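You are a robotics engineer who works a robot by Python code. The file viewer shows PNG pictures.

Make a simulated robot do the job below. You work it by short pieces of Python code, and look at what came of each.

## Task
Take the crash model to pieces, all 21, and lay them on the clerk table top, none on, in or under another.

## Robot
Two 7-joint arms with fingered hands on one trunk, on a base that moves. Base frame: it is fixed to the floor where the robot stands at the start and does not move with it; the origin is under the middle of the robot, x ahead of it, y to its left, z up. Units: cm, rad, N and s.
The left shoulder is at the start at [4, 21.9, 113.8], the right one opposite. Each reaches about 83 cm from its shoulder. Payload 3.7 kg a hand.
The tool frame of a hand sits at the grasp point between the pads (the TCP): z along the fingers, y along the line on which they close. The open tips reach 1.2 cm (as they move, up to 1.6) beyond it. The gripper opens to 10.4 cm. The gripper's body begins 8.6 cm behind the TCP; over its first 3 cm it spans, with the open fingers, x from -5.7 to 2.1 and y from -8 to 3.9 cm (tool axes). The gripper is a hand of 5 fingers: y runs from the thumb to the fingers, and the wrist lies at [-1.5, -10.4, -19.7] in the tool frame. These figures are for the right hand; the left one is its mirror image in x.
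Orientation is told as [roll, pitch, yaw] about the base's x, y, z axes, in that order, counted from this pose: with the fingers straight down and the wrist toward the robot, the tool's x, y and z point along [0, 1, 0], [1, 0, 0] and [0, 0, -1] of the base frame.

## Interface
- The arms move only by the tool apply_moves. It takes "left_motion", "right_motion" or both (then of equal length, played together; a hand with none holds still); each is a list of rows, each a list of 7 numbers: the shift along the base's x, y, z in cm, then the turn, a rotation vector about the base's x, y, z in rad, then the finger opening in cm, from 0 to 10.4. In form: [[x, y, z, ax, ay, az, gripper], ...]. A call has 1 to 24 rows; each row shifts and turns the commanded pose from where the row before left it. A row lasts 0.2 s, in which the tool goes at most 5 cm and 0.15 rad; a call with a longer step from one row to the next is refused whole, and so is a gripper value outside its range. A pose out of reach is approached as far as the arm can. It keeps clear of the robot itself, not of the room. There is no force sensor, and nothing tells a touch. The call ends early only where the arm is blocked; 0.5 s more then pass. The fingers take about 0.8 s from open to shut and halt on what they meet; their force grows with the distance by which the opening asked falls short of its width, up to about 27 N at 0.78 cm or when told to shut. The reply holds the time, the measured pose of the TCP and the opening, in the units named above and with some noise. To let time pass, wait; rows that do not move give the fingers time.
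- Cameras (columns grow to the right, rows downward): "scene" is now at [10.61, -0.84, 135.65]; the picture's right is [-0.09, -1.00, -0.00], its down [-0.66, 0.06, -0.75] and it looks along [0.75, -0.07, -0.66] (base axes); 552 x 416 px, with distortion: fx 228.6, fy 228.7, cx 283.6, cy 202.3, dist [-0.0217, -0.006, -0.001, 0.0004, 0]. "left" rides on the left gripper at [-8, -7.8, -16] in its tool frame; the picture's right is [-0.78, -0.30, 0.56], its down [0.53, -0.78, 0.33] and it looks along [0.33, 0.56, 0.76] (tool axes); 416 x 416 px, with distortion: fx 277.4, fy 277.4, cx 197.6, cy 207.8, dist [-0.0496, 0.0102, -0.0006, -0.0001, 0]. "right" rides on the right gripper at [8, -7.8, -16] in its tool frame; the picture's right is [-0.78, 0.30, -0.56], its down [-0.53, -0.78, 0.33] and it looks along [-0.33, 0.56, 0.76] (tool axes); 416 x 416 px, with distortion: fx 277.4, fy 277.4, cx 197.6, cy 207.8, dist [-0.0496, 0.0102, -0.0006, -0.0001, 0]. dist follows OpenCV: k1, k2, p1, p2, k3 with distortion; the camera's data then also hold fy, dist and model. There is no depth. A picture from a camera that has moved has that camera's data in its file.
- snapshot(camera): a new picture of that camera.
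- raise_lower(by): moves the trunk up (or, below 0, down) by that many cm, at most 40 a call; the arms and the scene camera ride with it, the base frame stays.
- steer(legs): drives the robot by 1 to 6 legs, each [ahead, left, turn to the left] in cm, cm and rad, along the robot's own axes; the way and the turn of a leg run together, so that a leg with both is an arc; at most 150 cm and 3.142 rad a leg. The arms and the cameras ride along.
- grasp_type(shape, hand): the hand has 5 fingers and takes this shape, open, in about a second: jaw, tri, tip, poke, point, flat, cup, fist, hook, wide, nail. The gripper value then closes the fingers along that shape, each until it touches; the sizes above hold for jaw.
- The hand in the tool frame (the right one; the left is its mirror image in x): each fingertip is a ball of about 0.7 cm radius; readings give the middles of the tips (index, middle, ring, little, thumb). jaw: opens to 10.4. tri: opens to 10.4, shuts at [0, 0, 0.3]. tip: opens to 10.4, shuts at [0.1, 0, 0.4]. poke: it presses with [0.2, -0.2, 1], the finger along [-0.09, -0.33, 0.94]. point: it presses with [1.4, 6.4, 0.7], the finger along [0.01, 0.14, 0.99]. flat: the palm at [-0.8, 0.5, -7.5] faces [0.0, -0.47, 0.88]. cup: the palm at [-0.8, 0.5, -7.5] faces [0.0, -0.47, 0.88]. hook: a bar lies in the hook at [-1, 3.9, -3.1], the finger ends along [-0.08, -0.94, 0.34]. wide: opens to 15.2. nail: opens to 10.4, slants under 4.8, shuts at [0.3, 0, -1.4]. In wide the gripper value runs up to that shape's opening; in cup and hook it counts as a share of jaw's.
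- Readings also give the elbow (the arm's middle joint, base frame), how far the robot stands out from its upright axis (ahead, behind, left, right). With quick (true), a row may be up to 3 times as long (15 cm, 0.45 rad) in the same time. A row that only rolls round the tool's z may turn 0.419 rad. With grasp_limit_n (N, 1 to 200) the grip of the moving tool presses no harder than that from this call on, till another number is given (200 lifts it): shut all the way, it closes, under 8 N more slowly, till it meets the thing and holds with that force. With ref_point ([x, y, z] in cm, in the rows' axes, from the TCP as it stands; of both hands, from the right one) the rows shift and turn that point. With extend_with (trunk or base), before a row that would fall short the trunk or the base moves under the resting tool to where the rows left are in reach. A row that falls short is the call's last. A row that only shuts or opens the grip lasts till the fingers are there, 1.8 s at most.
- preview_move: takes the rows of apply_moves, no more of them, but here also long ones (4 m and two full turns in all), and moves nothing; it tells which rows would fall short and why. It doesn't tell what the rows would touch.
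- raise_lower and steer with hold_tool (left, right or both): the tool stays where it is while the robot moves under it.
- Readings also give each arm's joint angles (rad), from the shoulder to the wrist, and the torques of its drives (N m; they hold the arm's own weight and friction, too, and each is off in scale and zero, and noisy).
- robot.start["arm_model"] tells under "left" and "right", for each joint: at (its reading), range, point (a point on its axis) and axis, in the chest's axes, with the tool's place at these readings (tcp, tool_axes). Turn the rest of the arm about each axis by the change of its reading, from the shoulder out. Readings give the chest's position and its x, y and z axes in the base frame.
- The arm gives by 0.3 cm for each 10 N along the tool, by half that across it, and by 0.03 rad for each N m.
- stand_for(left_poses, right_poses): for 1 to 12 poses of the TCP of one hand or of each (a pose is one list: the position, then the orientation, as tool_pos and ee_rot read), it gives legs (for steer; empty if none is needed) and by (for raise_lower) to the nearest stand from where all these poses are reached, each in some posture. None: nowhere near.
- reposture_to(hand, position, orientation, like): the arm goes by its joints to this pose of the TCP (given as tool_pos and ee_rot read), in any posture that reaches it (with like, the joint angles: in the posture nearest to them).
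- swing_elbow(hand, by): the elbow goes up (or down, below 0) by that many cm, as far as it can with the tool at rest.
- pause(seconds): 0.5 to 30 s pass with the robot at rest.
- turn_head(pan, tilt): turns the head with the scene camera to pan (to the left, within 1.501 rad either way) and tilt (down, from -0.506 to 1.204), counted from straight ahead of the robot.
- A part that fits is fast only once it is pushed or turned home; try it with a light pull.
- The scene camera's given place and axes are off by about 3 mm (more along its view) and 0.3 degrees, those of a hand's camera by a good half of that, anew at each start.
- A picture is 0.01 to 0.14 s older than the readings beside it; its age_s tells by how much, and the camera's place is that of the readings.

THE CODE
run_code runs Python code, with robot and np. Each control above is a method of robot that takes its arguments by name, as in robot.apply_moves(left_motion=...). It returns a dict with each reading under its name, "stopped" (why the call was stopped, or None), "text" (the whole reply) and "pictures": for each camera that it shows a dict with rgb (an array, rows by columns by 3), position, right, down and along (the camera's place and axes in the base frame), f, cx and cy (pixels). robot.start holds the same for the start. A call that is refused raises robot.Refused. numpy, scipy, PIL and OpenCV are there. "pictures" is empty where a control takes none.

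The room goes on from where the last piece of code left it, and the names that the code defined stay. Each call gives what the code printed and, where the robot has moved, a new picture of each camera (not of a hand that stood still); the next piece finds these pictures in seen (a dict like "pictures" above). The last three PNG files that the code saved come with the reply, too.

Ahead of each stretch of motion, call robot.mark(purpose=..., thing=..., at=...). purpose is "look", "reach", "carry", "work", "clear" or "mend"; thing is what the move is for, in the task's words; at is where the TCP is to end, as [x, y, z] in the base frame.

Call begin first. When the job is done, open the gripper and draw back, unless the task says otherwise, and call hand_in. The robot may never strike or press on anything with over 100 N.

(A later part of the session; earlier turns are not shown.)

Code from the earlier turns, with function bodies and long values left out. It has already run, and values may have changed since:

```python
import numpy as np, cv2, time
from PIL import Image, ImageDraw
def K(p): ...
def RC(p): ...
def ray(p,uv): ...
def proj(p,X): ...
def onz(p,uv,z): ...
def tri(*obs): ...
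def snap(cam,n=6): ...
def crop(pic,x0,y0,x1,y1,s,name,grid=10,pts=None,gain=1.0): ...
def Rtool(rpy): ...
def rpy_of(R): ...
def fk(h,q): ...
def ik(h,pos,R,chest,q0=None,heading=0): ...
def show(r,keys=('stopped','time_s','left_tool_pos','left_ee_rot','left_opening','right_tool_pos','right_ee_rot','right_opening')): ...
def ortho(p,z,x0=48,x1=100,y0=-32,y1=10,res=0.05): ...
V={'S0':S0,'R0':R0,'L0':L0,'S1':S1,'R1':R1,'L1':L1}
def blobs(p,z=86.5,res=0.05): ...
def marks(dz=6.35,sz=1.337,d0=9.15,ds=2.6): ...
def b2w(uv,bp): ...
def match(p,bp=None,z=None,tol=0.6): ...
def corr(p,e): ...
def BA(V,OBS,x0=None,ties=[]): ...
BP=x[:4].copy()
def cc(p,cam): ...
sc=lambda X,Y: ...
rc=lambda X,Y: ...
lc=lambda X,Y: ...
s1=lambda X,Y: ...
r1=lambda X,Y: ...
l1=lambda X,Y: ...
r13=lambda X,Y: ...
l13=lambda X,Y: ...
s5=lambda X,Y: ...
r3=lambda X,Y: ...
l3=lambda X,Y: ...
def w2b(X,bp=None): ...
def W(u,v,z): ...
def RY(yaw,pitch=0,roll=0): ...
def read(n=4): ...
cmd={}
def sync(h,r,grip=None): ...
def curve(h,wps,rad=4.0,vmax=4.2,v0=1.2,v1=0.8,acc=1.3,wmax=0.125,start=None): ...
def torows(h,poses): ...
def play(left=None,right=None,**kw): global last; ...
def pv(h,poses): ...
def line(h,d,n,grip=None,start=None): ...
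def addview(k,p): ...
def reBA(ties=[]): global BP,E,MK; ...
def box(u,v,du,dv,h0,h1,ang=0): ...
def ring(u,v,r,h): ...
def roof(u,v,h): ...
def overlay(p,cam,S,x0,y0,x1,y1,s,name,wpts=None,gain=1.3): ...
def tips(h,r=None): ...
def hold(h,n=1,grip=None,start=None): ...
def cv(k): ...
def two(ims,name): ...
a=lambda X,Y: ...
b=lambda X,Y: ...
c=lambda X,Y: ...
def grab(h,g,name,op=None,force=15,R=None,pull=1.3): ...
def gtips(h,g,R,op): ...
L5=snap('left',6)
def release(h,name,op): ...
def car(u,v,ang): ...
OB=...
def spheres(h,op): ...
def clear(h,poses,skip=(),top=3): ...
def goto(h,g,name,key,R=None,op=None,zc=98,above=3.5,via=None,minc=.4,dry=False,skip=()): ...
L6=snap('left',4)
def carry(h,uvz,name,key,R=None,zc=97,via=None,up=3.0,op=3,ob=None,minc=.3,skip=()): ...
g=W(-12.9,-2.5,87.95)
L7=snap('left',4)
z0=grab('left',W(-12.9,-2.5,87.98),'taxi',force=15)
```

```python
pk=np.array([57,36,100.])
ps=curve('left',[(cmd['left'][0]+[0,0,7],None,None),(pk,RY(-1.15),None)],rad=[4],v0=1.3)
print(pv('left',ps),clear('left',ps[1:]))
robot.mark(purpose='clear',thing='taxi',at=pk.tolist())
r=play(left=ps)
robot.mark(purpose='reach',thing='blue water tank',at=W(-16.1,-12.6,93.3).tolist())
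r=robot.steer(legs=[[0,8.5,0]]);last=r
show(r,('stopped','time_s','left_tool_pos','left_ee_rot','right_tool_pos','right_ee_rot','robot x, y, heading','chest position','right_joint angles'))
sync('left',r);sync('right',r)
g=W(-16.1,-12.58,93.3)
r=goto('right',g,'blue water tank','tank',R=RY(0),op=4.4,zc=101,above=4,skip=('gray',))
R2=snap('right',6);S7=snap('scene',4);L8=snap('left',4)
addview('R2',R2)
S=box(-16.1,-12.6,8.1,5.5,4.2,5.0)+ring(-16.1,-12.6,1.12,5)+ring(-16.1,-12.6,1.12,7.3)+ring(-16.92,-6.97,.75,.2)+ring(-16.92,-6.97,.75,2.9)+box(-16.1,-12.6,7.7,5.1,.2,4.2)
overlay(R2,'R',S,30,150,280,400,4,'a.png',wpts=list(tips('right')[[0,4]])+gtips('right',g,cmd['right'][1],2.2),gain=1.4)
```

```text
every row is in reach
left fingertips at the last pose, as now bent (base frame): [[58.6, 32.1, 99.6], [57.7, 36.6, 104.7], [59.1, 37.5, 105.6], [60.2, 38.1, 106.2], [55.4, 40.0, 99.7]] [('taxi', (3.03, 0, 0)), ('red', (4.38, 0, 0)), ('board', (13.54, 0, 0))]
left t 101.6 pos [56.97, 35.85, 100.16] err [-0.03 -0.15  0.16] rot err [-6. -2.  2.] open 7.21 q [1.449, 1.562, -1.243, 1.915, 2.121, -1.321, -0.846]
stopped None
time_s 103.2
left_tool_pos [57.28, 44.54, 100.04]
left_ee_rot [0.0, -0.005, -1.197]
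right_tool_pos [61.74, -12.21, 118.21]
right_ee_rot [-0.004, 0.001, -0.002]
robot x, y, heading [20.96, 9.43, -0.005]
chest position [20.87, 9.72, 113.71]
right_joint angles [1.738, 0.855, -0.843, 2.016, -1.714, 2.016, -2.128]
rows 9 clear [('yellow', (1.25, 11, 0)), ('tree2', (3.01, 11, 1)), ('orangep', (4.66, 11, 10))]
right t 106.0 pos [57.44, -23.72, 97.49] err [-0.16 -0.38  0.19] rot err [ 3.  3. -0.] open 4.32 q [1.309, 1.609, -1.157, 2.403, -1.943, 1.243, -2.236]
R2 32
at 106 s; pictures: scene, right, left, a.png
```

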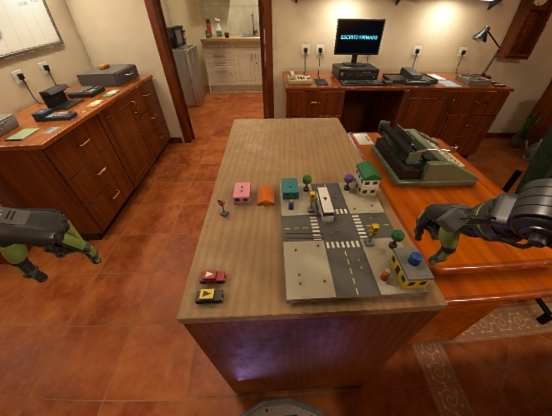

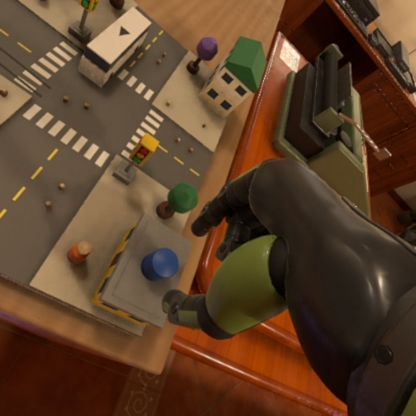

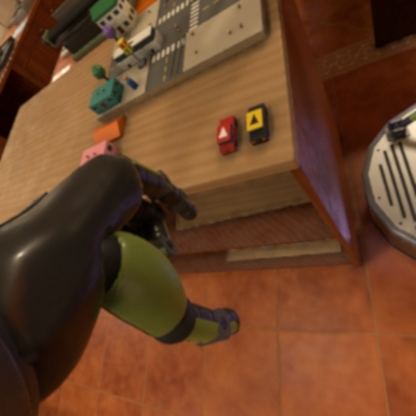

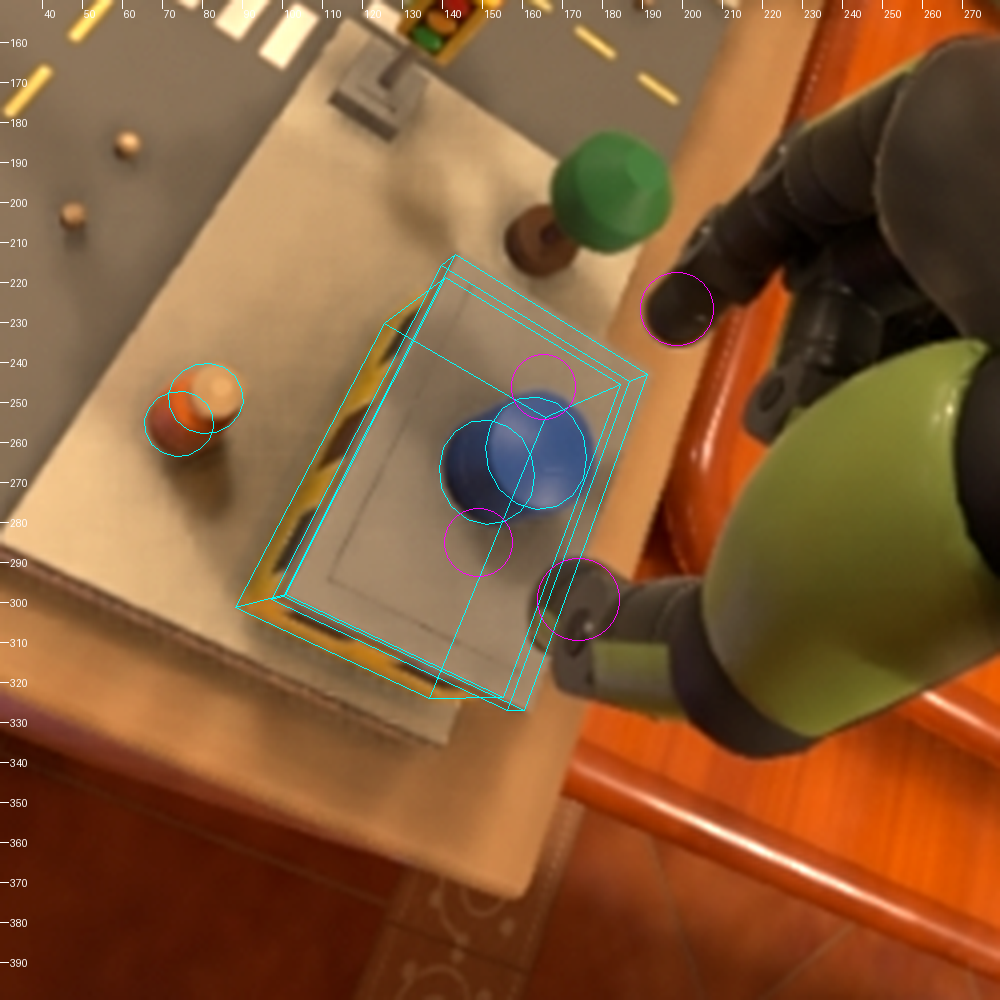

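```python
import re,json
def cmdoff(h):
    t=robot.preview_move(**{h+'_motion':[[0,0,0,0,0,0,float(cmd[h][2])]]})['text']
    F=np.array(json.loads(re.search(r'\(base frame\): (\[\[.*\]\])',t).group(1)))
    mine=cmd[h][0]+np.array(last[h+'_fingertips'])@cmd[h][1].T
    return F-mine
print(cmdoff('right'));print(cmdoff('left'))
addview('S7',S7);reBA()
a=lambda k,u,v:(cv(k),(u,v))
two([crop(R2,130,235,190,290,10,None,gain=1.8),crop(L7,330,160,416,250,7,None,gain=1.8)],'a.png')
overlay(L5,'L',S,190,25,310,135,9,'b.png',gain=1.6)
```

```text
[[-0.16 -0.41  0.14]
 [-0.18 -0.36  0.04]
 [-0.18 -0.46  0.21]
 [-0.13 -0.37  0.12]
 [-0.12 -0.38  0.06]]
[[-0.14 -0.22  0.05]
 [-0.09 -0.17  0.07]
 [-0.05 -0.21  0.05]
 [-0.23 -0.05  0.02]
 [-0.12 -0.24  0.13]]
S7 33
[74.293, -11.521, 86.712, -0.047, 6.401, 1.348, 9.233, 2.607] [0.051, 0.045, 0.143, 0.002]
[[ 0.17  0.07  0.4  -0.04 -0.38  0.3 ]
 [ 0.02 -0.04 -0.43  0.17 -0.24 -0.09]
 [ 0.07  0.09 -0.01  0.27 -0.14  0.08]]
rms 1.035435834015581 [-0.01 -0.04  0.  ]
at 106 s; pictures: scene, a.png, b.png
```

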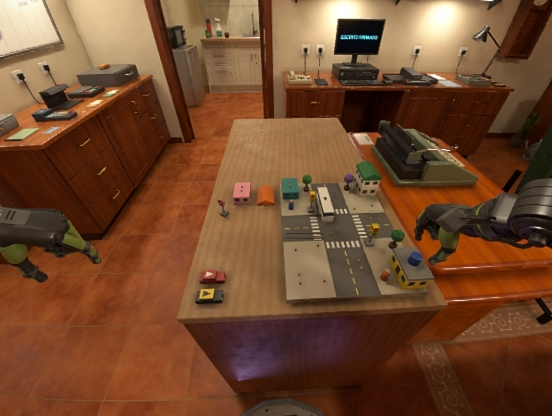

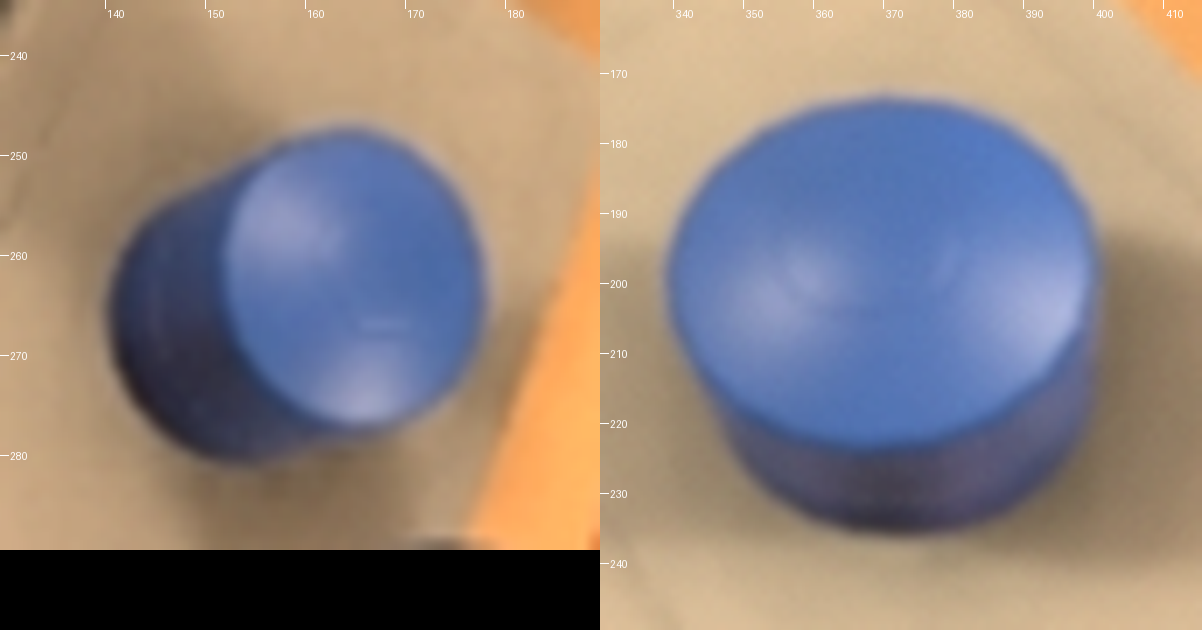

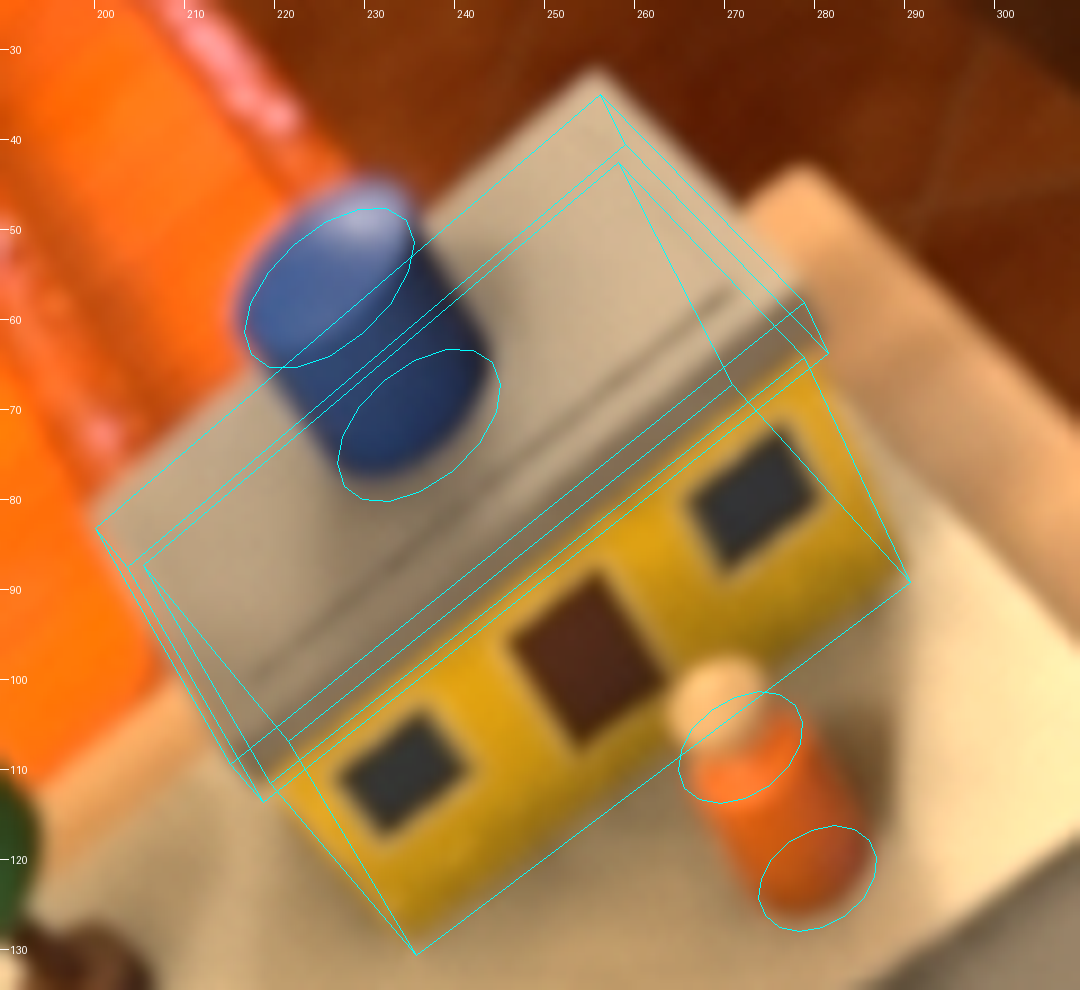

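```python
X,e=tri((cv('R2'),(165,262.4)),(cv('L7'),(369.6,198.6)),(cv('L5'),(225.3,54.3)));print(X,w2b(X),e)
for h in ('left','right'): cmd[h][0]=cmd[h][0]+cmdoff(h).mean(0)
YB=BP[3]
g=np.array([X[0],X[1],X[2]-0.95+.33]);print(g)
z0=grab('right',g,'blue water tank',op=4.0,force=14)
```

```text
[ 57.52 -23.39  94.2 ] [-16.2  -12.65   7.49] [0.05 0.07 0.04]
[ 57.52 -23.39  93.58]
right t 107.1 pos [57.57, -23.5, 93.52] err [ 0.05 -0.11 -0.06] rot err [ 3.  3. -0.] open 4.14 q [1.216, 1.604, -1.232, 2.414, -2.091, 1.148, -2.168]
right t 109.0 pos [57.6, -23.36, 93.62] err [0.08 0.03 0.04] rot err [ 3.  3. -0.] open 2.09 q [1.218, 1.604, -1.232, 2.414, -2.091, 1.148, -2.168]
  tips [0.05, 1.58, 0.38] [-0.05, -1.7, 0.32] [4.49, 3.64, 5.11, 0.52, -0.49, -0.27, -0.05]
right t 110.0 pos [57.69, -23.24, 94.9] err [0.17 0.15 0.02] rot err [ 3.  3. -0.] open 2.09 q [1.241, 1.602, -1.201, 2.416, -2.044, 1.183, -2.185]
  tips [0.07, 1.61, 0.41] [-0.02, -1.72, 0.11] [5.05, 3.3, 5.46, -0.14, -0.55, -0.42, -0.04]
at 110 s; pictures: scene, right, a.png
```

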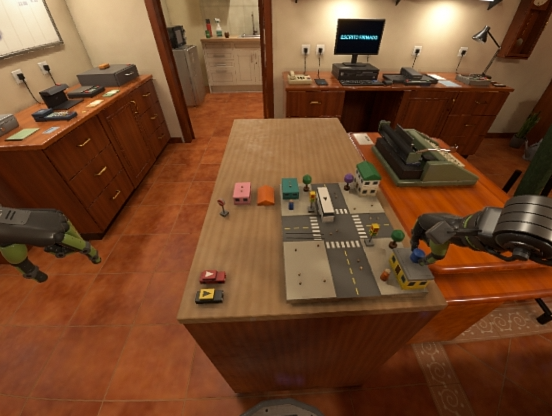

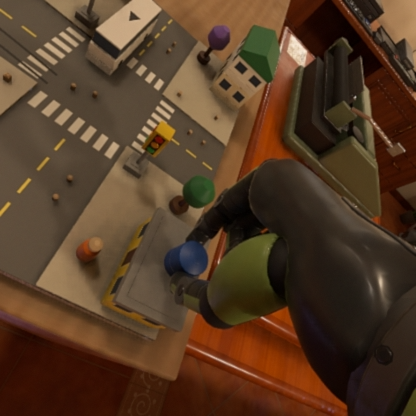

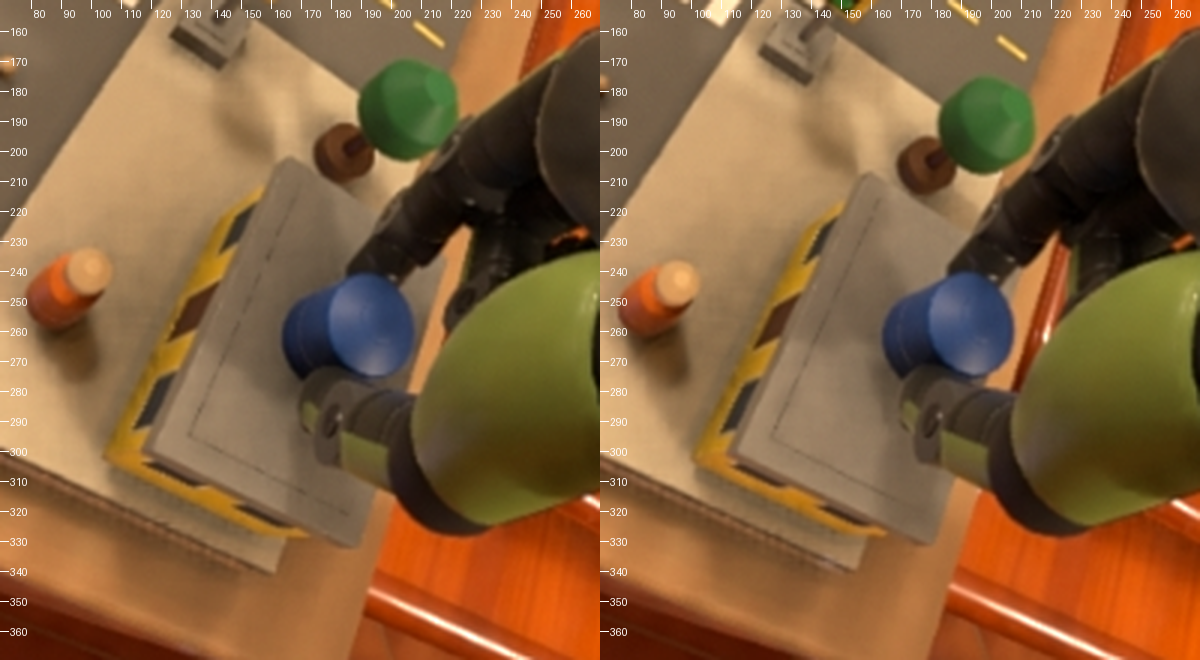

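```python
r=carry('right',(8.2,20.8,86.9),'blue water tank','tank',R=RY(0.3),zc=98,op=4,via=[W(-8,10,98)])
release('right','blue water tank',4.0)
OB['gray'][4]=92.5
g=W(-16.95,-6.98,89.2)
r=goto('right',g,'orange figure','orangep',R=RY(0),op=3.6,zc=97.5,above=4.5,via=[W(-10,12,97.5)],dry=True)
```

```text
rows 16 clear [('oroof', (0.19, 15, 1)), ('teal', (1.34, 15, 49)), ('blue', (2.79, 15, 45))]
Traceback (most recent call last):
  File "code36", line 2, in <module>
    r=carry('right',(8.2,20.8,86.9),'blue water tank','tank',R=RY(0.3),zc=98,op=4,via=[W(-8,10,98)])
  File "code30", line 11, in carry
    if cl[0][1][0]<minc: raise RuntimeError('clearance')
                         ^^^^^^^^^^^^^^^^^^^^^^^^^^^^^^^
RuntimeError: clearance
at 110 s; pictures: scene
```

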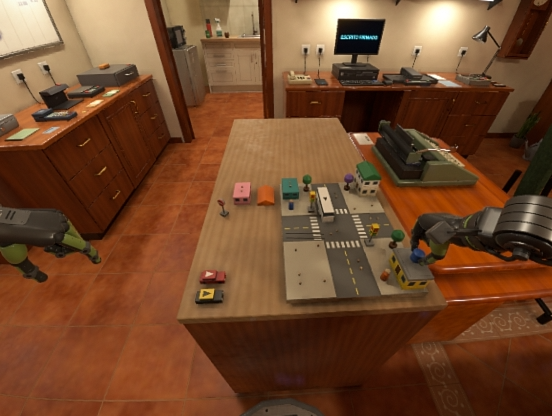

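```python
r=carry('right',(7.6,20.8,86.9),'blue water tank','tank',R=RY(0.35),zc=98,op=3.8,via=[W(-8,10,98)])
release('right','blue water tank',3.8)
OB['gray'][4]=92.1
g=W(-16.95,-6.98,89.2)
for yaw in (0,0.3,-0.3):
    r=goto('right',g,'orange figure','orangep',R=RY(yaw),op=3.4,zc=97.5,above=4.5,via=[W(-10,12,97.5)],dry=True)
```

```text
rows 16 clear [('oroof', (0.91, 15, 1)), ('teal', (1.64, 15, 49)), ('blue', (2.82, 15, 45))]
right t 114.4 pos [82.89, 8.77, 86.99] err [ 0.03 -0.13  0.09] rot err [ 5.  4. -1.] open 2.09 q [1.346, 0.264, -1.421, 1.25, -2.234, 1.087, -2.372]
  torq [17.79, 0.37, 6.01, 1.41, -0.41, -0.44, -0.06]
right t 115.7 pos [82.88, 8.78, 86.96] err [ 0.02 -0.12  0.06] rot err [ 5.  4. -1.] open 4.02 q [1.346, 0.262, -1.421, 1.25, -2.236, 1.087, -2.372]
rows 16 clear [('gray', (-0.23, 18, 39)), ('yellow', (0.89, 18, 39)), ('tank', (3.45, 0, 0))]
rows 15 clear [('gray', (0.12, 17, 35)), ('yellow', (1.11, 17, 13)), ('tree2', (3.26, 17, 49))]
rows 16 clear [('gray', (-0.25, 18, 39)), ('yellow', (0.85, 18, 39)), ('tank', (3.83, 0, 0))]
right hand would fall short: row 15 (row 15: joint 4 at its end (1 is at the shoulder); short by 2.0 cm and 0.0 rad; another posture of the arm reaches the last pose; with extend_with the robot looks for a place from which the rows are in reach)
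right fingertips at the last pose, as now bent (base frame): [[59.5, -18.6, 88.8], [56.4, -18.4, 94.0], [55.6, -19.9, 95.0], [55.1, -20.8, 95.5], [54.6, -16.7, 88.9]]
Traceback (most recent call last):
  File "code37", line 7, in <module>
    r=goto('right',g,'orange figure','orangep',R=RY(yaw),op=3.4,zc=97.5,above=4.5,via=[W(-10,12,97.5)],dry=True)
  File "code28", line 38, in goto
    if not t.startswith('every row'): print(t);raise RuntimeError('reach')
                                               ^^^^^^^^^^^^^^^^^^^^^^^^^^^
RuntimeError: reach
at 116 s; pictures: scene, right, b.png
```

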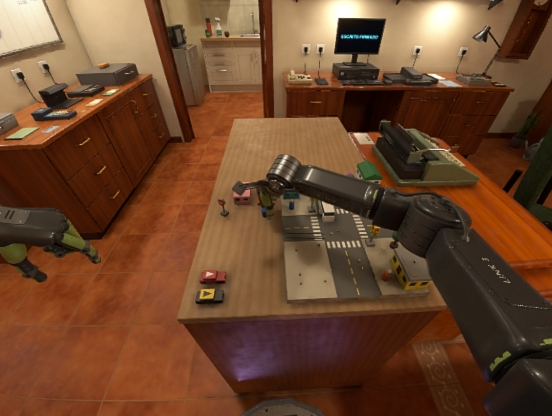

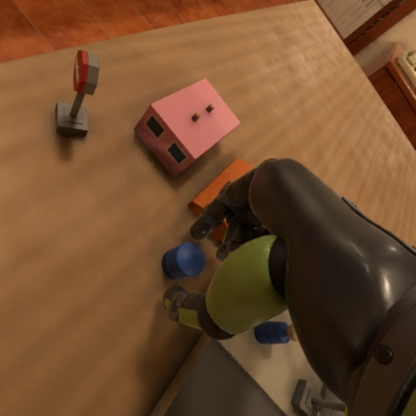

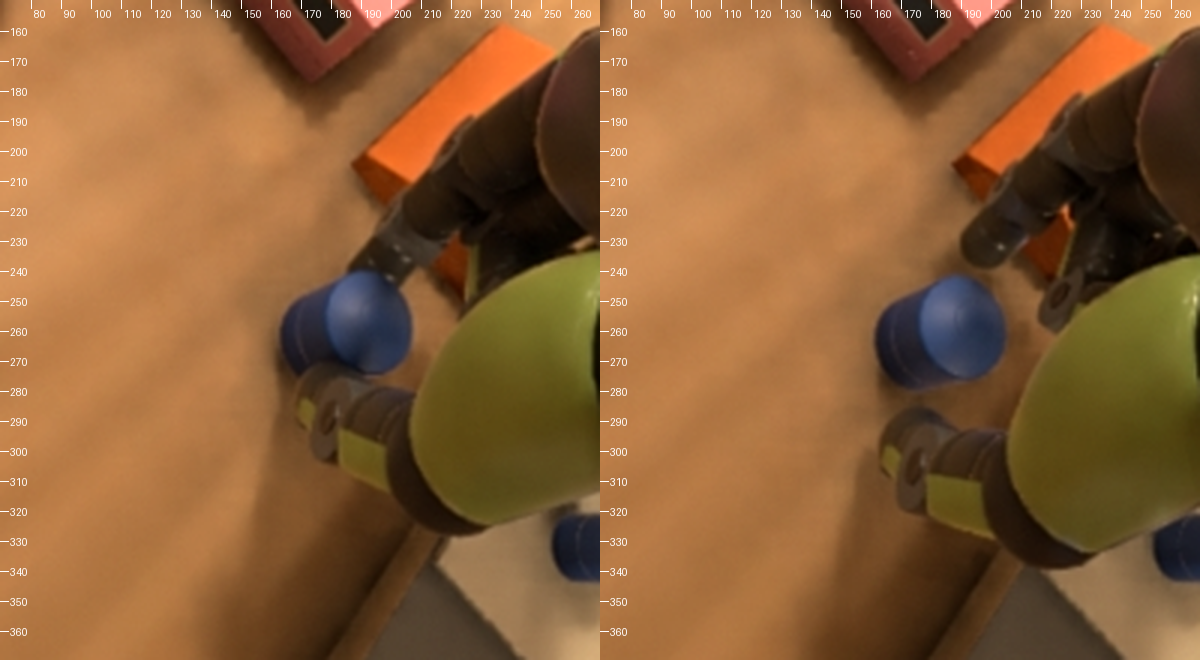

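```python
def tree(u,v): return ring(u,v,1.0,.35)+ring(u,v,1.0,1.0)+ring(u,v,1.4,3.9)+ring(u,v,1.4,4.9)+ring(u,v,.6,6.3)
S=tree(-8,-12.72)
def ov(k,S,x0,y0,x1,y1,s,gain=1.7,p=None,wpts=None):
    overlay(V[k] if p is None else p,k[0],S,x0,y0,x1,y1,s,'tmp.png',gain=gain,wpts=wpts);return Image.open('tmp.png').copy()
two([ov('L7',S,265,85,340,170,8),ov('L6',S,245,45,315,125,8)],'a.png')
two([crop(L7,265,85,340,170,8,None,gain=1.9),crop(L6,245,45,315,125,8,None,gain=1.9)],'b.png')
S=box(-6.75,-6.75,1.5,1.5,4.4,7.4)+box(-6.75,-6.75,2,2,.35,1.0)
two([ov('L7',S,185,120,265,200,7),ov('L6',S,228,100,300,190,7),ov('R2',S,105,125,170,190,7)],'c.png')
```

```text
at 116 s; pictures: b.png, tmp.png, c.png
```

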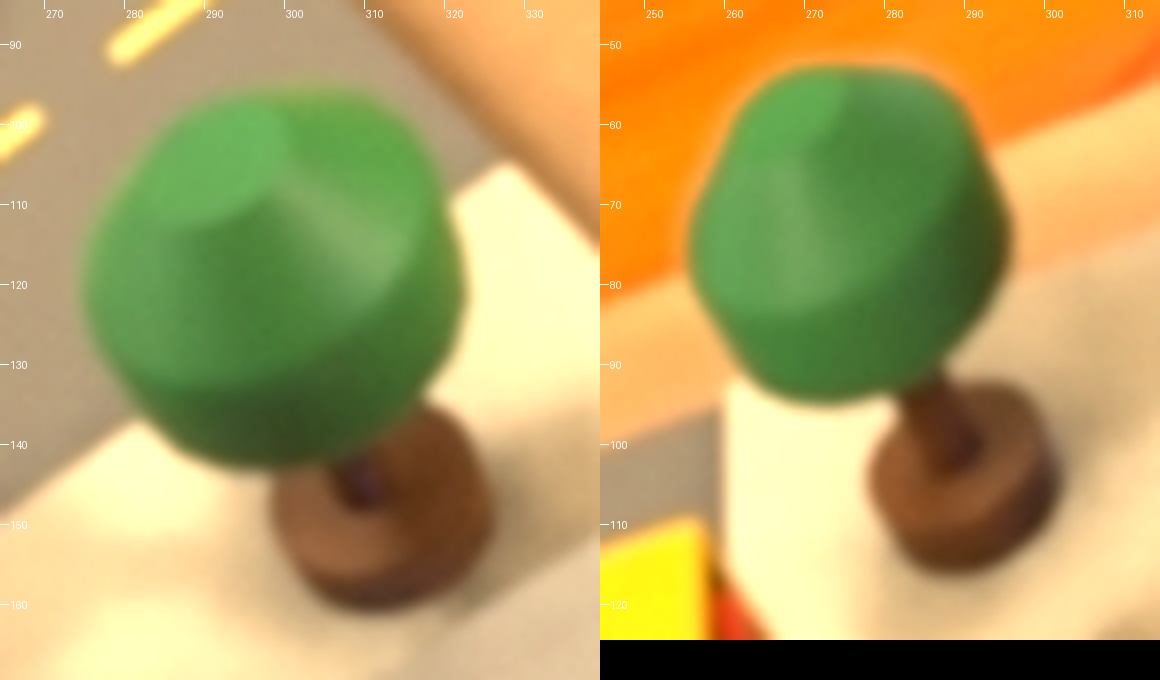

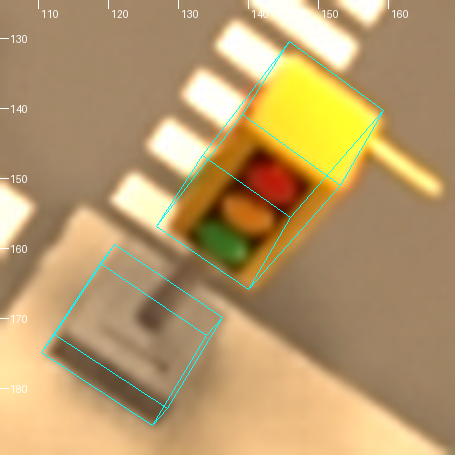

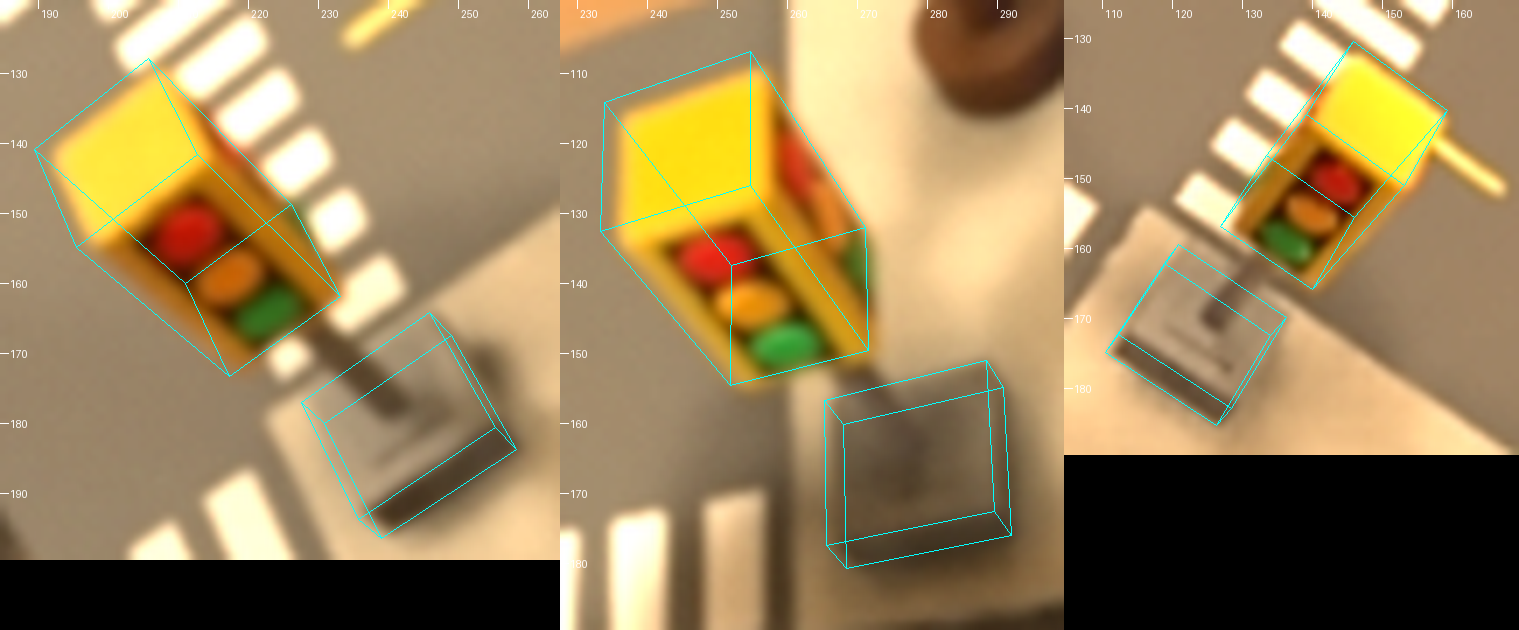

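View /workdir/runs/start0/a.png

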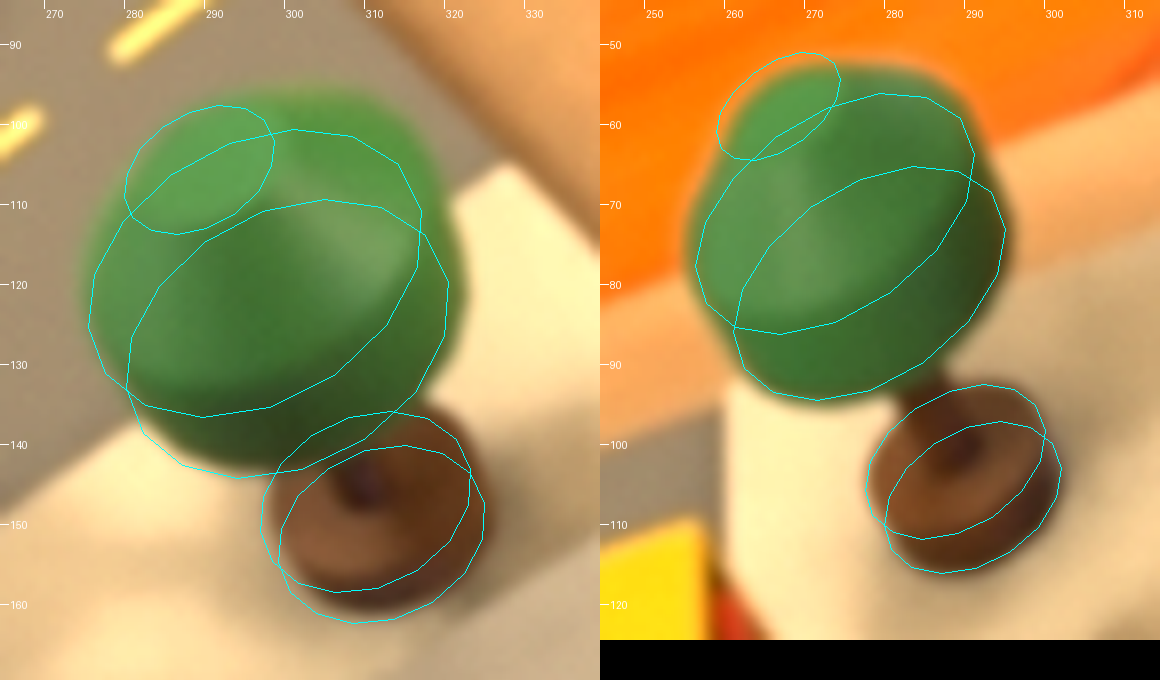

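```python
g=W(-6.78,-6.78,93.2)
r=goto('right',g,'traffic light','tl2',R=RY(0),op=3.4,zc=98,above=3.2,via=[W(-3,12,98)])
R3=snap('right',4);addview('R3',R3)
S=box(-6.78,-6.78,1.35,1.35,4.3,7.3)+box(-6.78,-6.78,2,2,.35,1.0)+tree(-7.97,-12.77)
overlay(R3,'R',S,70,170,290,370,4,'c.png',wpts=gtips('right',g,cmd['right'][1],1.35),gain=1.4)
z0=grab('right',g,'traffic light',force=12)
```

```text
rows 14 clear [('gray', (3.25, 16, 10)), ('tank', (3.44, 0, 0)), ('oroof', (3.5, 0, 0))]
right t 119.7 pos [67.2, -18.05, 96.38] err [-0.   -0.08 -0.02] rot err [ 6. -0. -3.] open 3.27 q [1.365, 1.189, -1.237, 2.145, -2.096, 1.367, -2.136]
R3 35
right t 120.6 pos [67.3, -18.05, 93.19] err [ 0.1  -0.08 -0.01] rot err [ 6. -0. -3.] open 3.27 q [1.297, 1.192, -1.272, 2.147, -2.176, 1.304, -2.107]
right t 122.3 pos [67.33, -18.02, 93.23] err [ 0.13 -0.05  0.03] rot err [ 6. -2. -3.] open 0.77 q [1.297, 1.192, -1.271, 2.147, -2.176, 1.304, -2.107]
  tips [0.3, 1.1, 0.38] [-0.05, -1.37, 0.37] [9.78, 2.95, 6.03, 0.86, -0.49, -0.32, -0.04]
right t 123.3 pos [67.17, -17.92, 94.48] err [-0.03  0.05 -0.02] rot err [ 6. -0. -3.] open 0.76 q [1.319, 1.19, -1.255, 2.149, -2.147, 1.33, -2.117]
  tips [0.23, 1.09, 0.55] [-0.05, -1.37, 0.37] [10.13, 2.29, 6.03, 0.78, -0.58, -0.32, -0.07]
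at 123 s; pictures: scene, right, c.png, a.png
```

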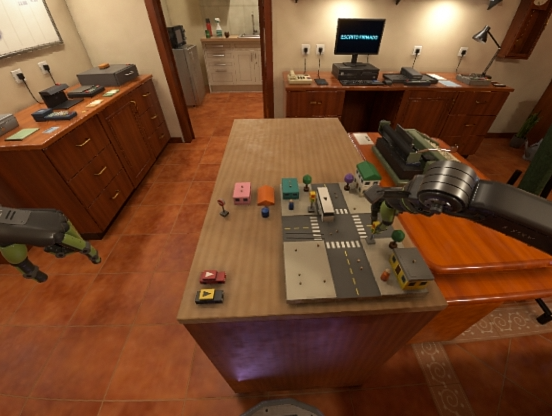

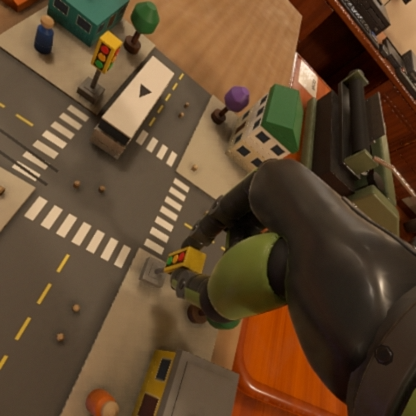

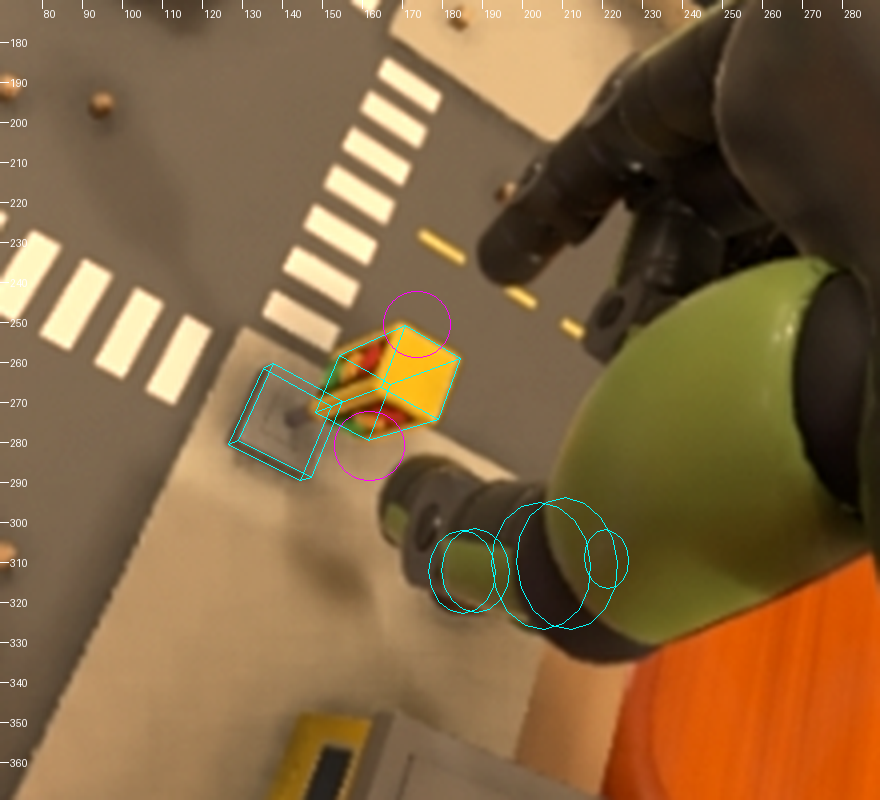

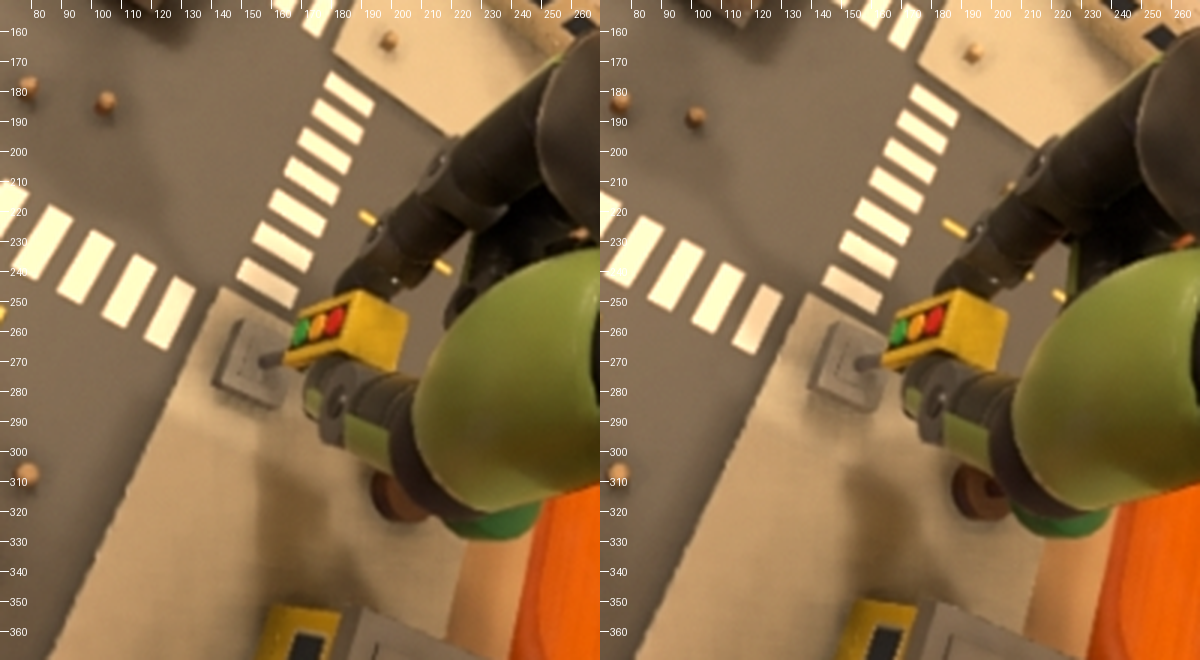

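```python
r=carry('right',(3.2,33.0,z0-1.72),'traffic light','tl2',R=RY(0.55),zc=97,op=3.2)
release('right','traffic light',3.2)
g=W(-7.97,-12.77,91.55)
for yaw in (0.8,1.0,-0.8,-1.1):
    try: goto('right',g,'green tree','tree2',R=RY(yaw),op=4.6,zc=97.5,above=3.5,dry=True)
    except RuntimeError as e: print(yaw,e)
```

```text
rows 15 clear [('stop', (1.1, 14, 1)), ('tree2', (5.18, 0, 10)), ('gray', (5.36, 0, 10))]
right t 127.3 pos [79.13, 21.44, 91.39] err [ 0.09  0.15 -0.12] rot err [ 1. -0. -6.] open 0.76 q [1.422, 0.002, -1.408, 1.148, -2.173, 1.134, -2.442]
  torq [17.41, 0.07, 5.78, 1.65, -0.39, -0.53, -0.01]
right t 128.6 pos [79.13, 21.45, 91.41] err [ 0.09  0.16 -0.1 ] rot err [ 1. -0. -6.] open 3.18 q [1.422, 0.0, -1.408, 1.148, -2.173, 1.134, -2.442]
rows 16 clear [('gray', (0.83, 18, 11)), ('yellow', (1.16, 18, 10)), ('tl2', (2.98, 0, 0))]
right hand would fall short: row 12, 13, 14, 15 (row 12: joint 7 at its end (1 is at the shoulder); short by 4.0 cm and 0.017 rad; another posture of the arm reaches the last pose; with extend_with the robot looks for a place from which the rows are in reach)
right fingertips at the last pose, as now bent (base frame): [[67.4, -22.3, 91.1], [66.2, -24.8, 96.3], [67.0, -26.2, 97.2], [67.7, -27.1, 97.8], [64.0, -25.5, 91.2]]
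0.8 reach
rows 16 clear [('gray', (1.34, 18, 11)), ('yellow', (1.67, 18, 10)), ('tl2', (3.06, 0, 0))]
right hand would fall short: row 10, 11, 12, 13, 14, 15 (row 10: joint 7 at its end (1 is at the shoulder); short by 2.4 cm and 0.017 rad; another posture of the arm reaches the last pose; with extend_with the robot looks for a place from which the rows are in reach)
right fingertips at the last pose, as now bent (base frame): [[67.0, -21.9, 91.1], [66.3, -24.7, 96.3], [67.4, -25.8, 97.2], [68.2, -26.6, 97.8], [64.3, -25.8, 91.2]]
1.0 reach
rows 17 clear [('gray', (0.83, 19, 11)), ('yellow', (1.16, 19, 10)), ('tl2', (3.1, 0, 0))]
rows 19 clear [('gray', (1.61, 21, 11)), ('yellow', (1.93, 21, 10)), ('tl2', (3.13, 0, 0))]
at 129 s; pictures: scene, right, b.png
```

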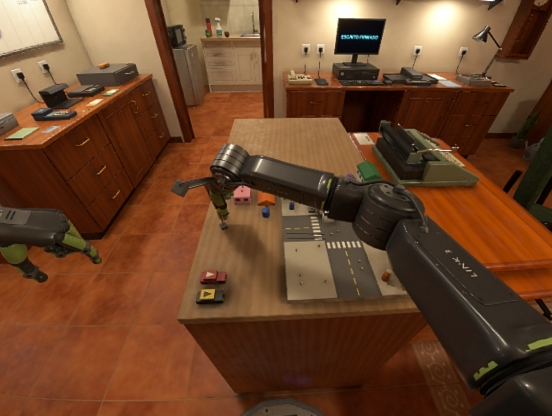

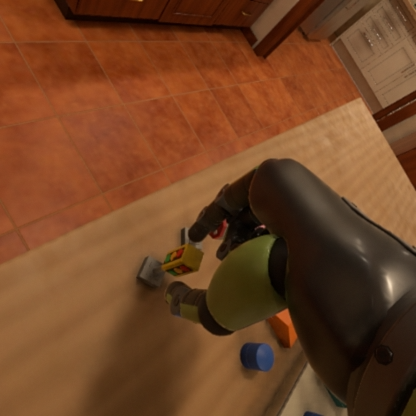

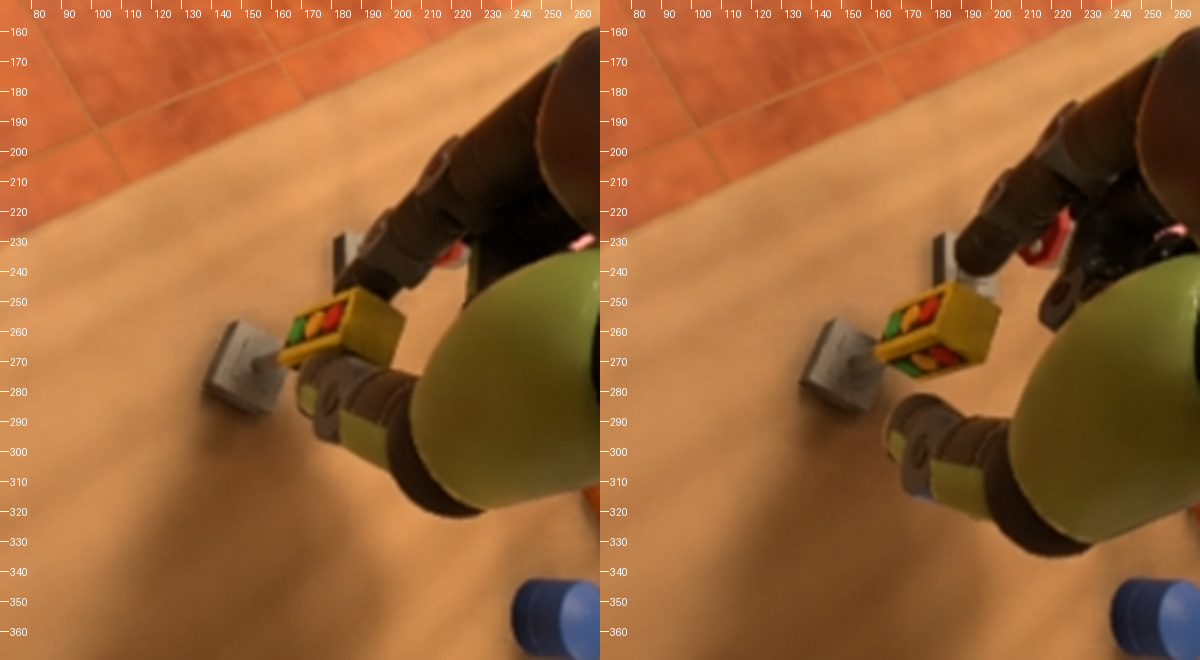

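```python
r=goto('right',g,'green tree','tree2',R=RY(-0.85),op=4.6,zc=97.5,above=3.5)
R4=snap('right',4);addview('R4',R4)
overlay(R4,'R',tree(-7.97,-12.77)+box(-16.2,-12.65,8.1,5.5,4.35,5.15),70,170,290,370,4,'c.png',wpts=gtips('right',g,cmd['right'][1],2.85),gain=1.4)
z0=grab('right',g,'green tree',force=14)
```

```text
rows 17 clear [('gray', (0.94, 19, 11)), ('yellow', (1.27, 19, 10)), ('tl2', (3.12, 0, 0))]
right t 132.5 pos [65.68, -23.88, 95.04] err [-0.05  0.02 -0.01] rot err [ 5. -1.  1.] open 4.49 q [1.457, 1.112, -1.4, 2.114, -2.208, 1.827, -1.36]
R4 12
right t 133.6 pos [65.72, -23.92, 91.51] err [-0.01 -0.02 -0.04] rot err [ 5.  2. -3.] open 4.49 q [1.384, 1.112, -1.44, 2.107, -2.281, 1.761, -1.321]
right t 136.1 pos [65.73, -23.92, 91.52] err [-0.   -0.02 -0.03] rot err [ 4. -3. -2.] open 2.31 q [1.384, 1.11, -1.44, 2.108, -2.285, 1.763, -1.319]
  tips [0.0, 1.72, 0.42] [0.05, -2.04, 0.29] [9.32, 0.92, 5.35, 1.34, -0.21, -0.05, -0.06]
right t 137.2 pos [65.69, -23.82, 92.72] err [-0.04  0.08 -0.13] rot err [ 6. -1. -2.] open 2.32 q [1.408, 1.11, -1.421, 2.114, -2.255, 1.787, -1.333]
  tips [0.0, 1.72, 0.42] [0.05, -2.04, 0.29] [10.81, 1.47, 6.19, 0.5, -0.6, 0.09, -0.06]
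at 137 s; pictures: scene, right, c.png, a.png
```

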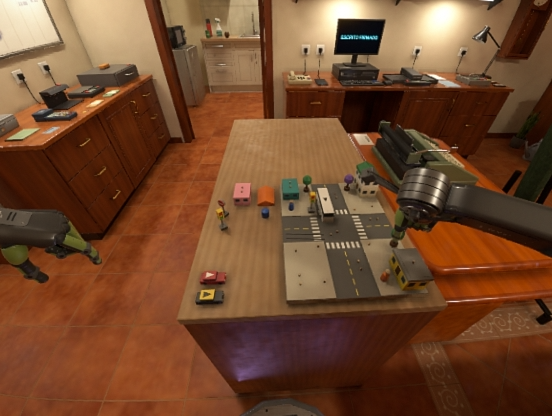

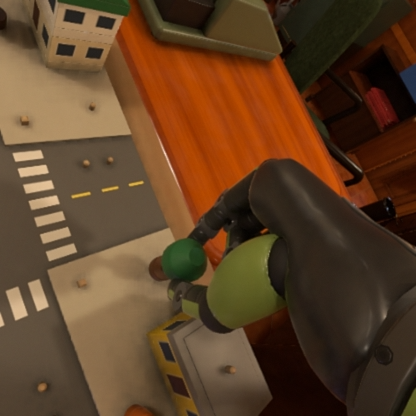

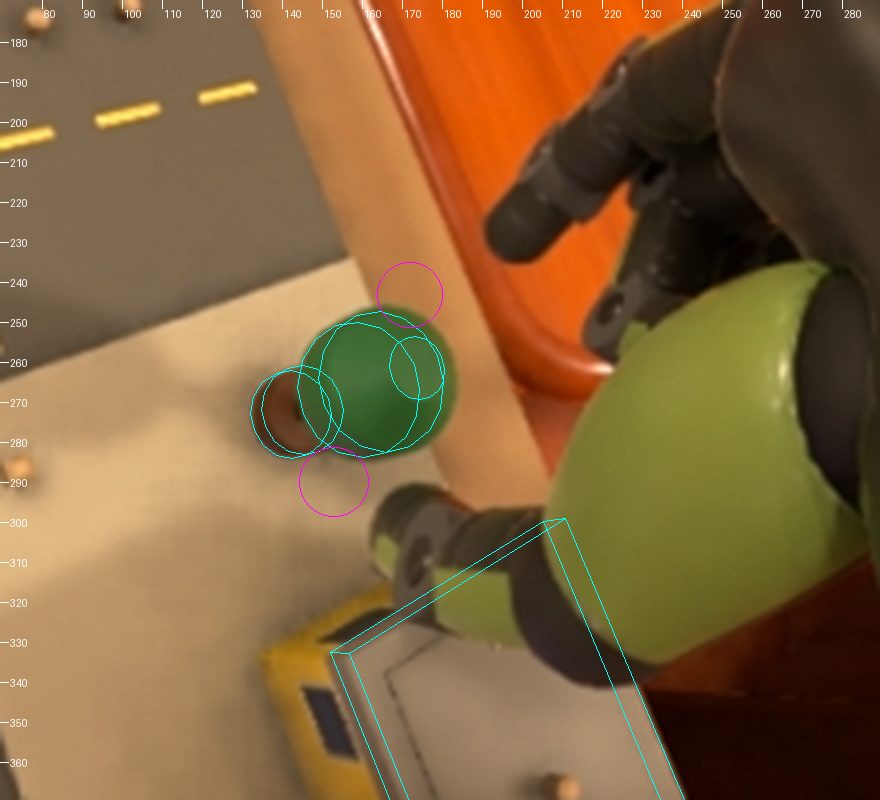

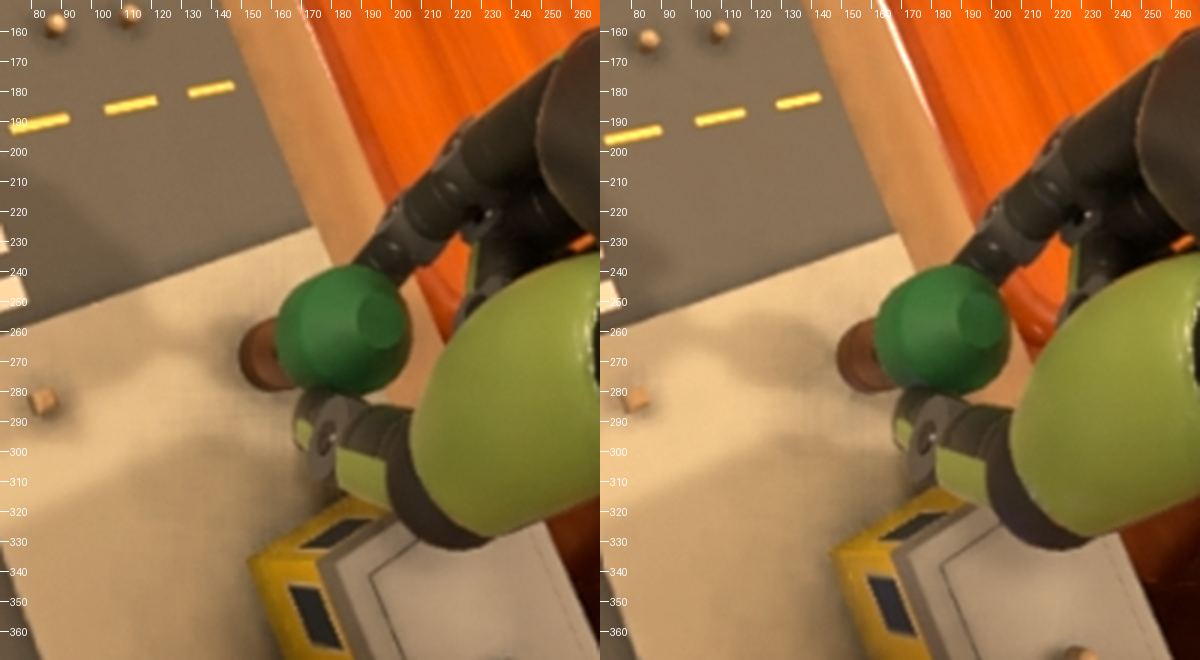

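```python
r=carry('right',(3.0,20.6,z0-1.72),'green tree','tree2',R=RY(0.1),zc=96,op=4.4)
release('right','green tree',4.4)
g=W(-16.2,-12.65,91.85)
r=goto('right',g,'grey roof','gray',R=RY(0),op=9.9,zc=96,above=3.5,via=[W(-7,8,96)],skip=('yellow',))
R5=snap('right',4);addview('R5',R5)
S=box(-16.2,-12.65,8.1,5.5,4.35,5.15)+box(-16.2,-12.65,7.7,5.1,.35,4.35)
overlay(R5,'R',S,60,170,280,370,5,'c.png',wpts=gtips('right',g,cmd['right'][1],8.1),gain=1.4)
two([ov('R4',S,125,290,260,416,6,gain=1.5),crop(R4,125,290,260,416,6,None,gain=1.5)],'a.png')
```

```text
rows 14 clear [('tank', (1.49, 13, 0)), ('gray', (2.55, 0, 10)), ('yellow', (3.56, 0, 10))]
right t 140.5 pos [78.34, 8.94, 89.54] err [ 0.08  0.03 -0.26] rot err [1. 4. 1.] open 2.38 q [1.445, 0.291, -1.527, 1.494, -2.29, 1.316, -1.918]
  torq [16.61, 0.88, 6.5, 0.9, -0.69, -0.19, -0.03]
right t 142.6 pos [78.24, 8.92, 89.65] err [-0.02  0.01 -0.15] rot err [1. 4. 1.] open 4.37 q [1.445, 0.293, -1.527, 1.496, -2.29, 1.316, -1.918]
rows 13 clear [('tree2', (2.79, 0, 0)), ('orangep', (4.28, 8, 10)), ('tank', (6.58, 0, 0))]
right t 146.2 pos [57.73, -23.54, 95.37] err [ 0.21 -0.15  0.02] rot err [ 7. -4. -4.] open 9.52 q [1.442, 1.607, -1.386, 2.416, -2.035, 1.189, -2.19]
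R5 37
at 146 s; pictures: scene, right, c.png, tmp.png, a.png
```

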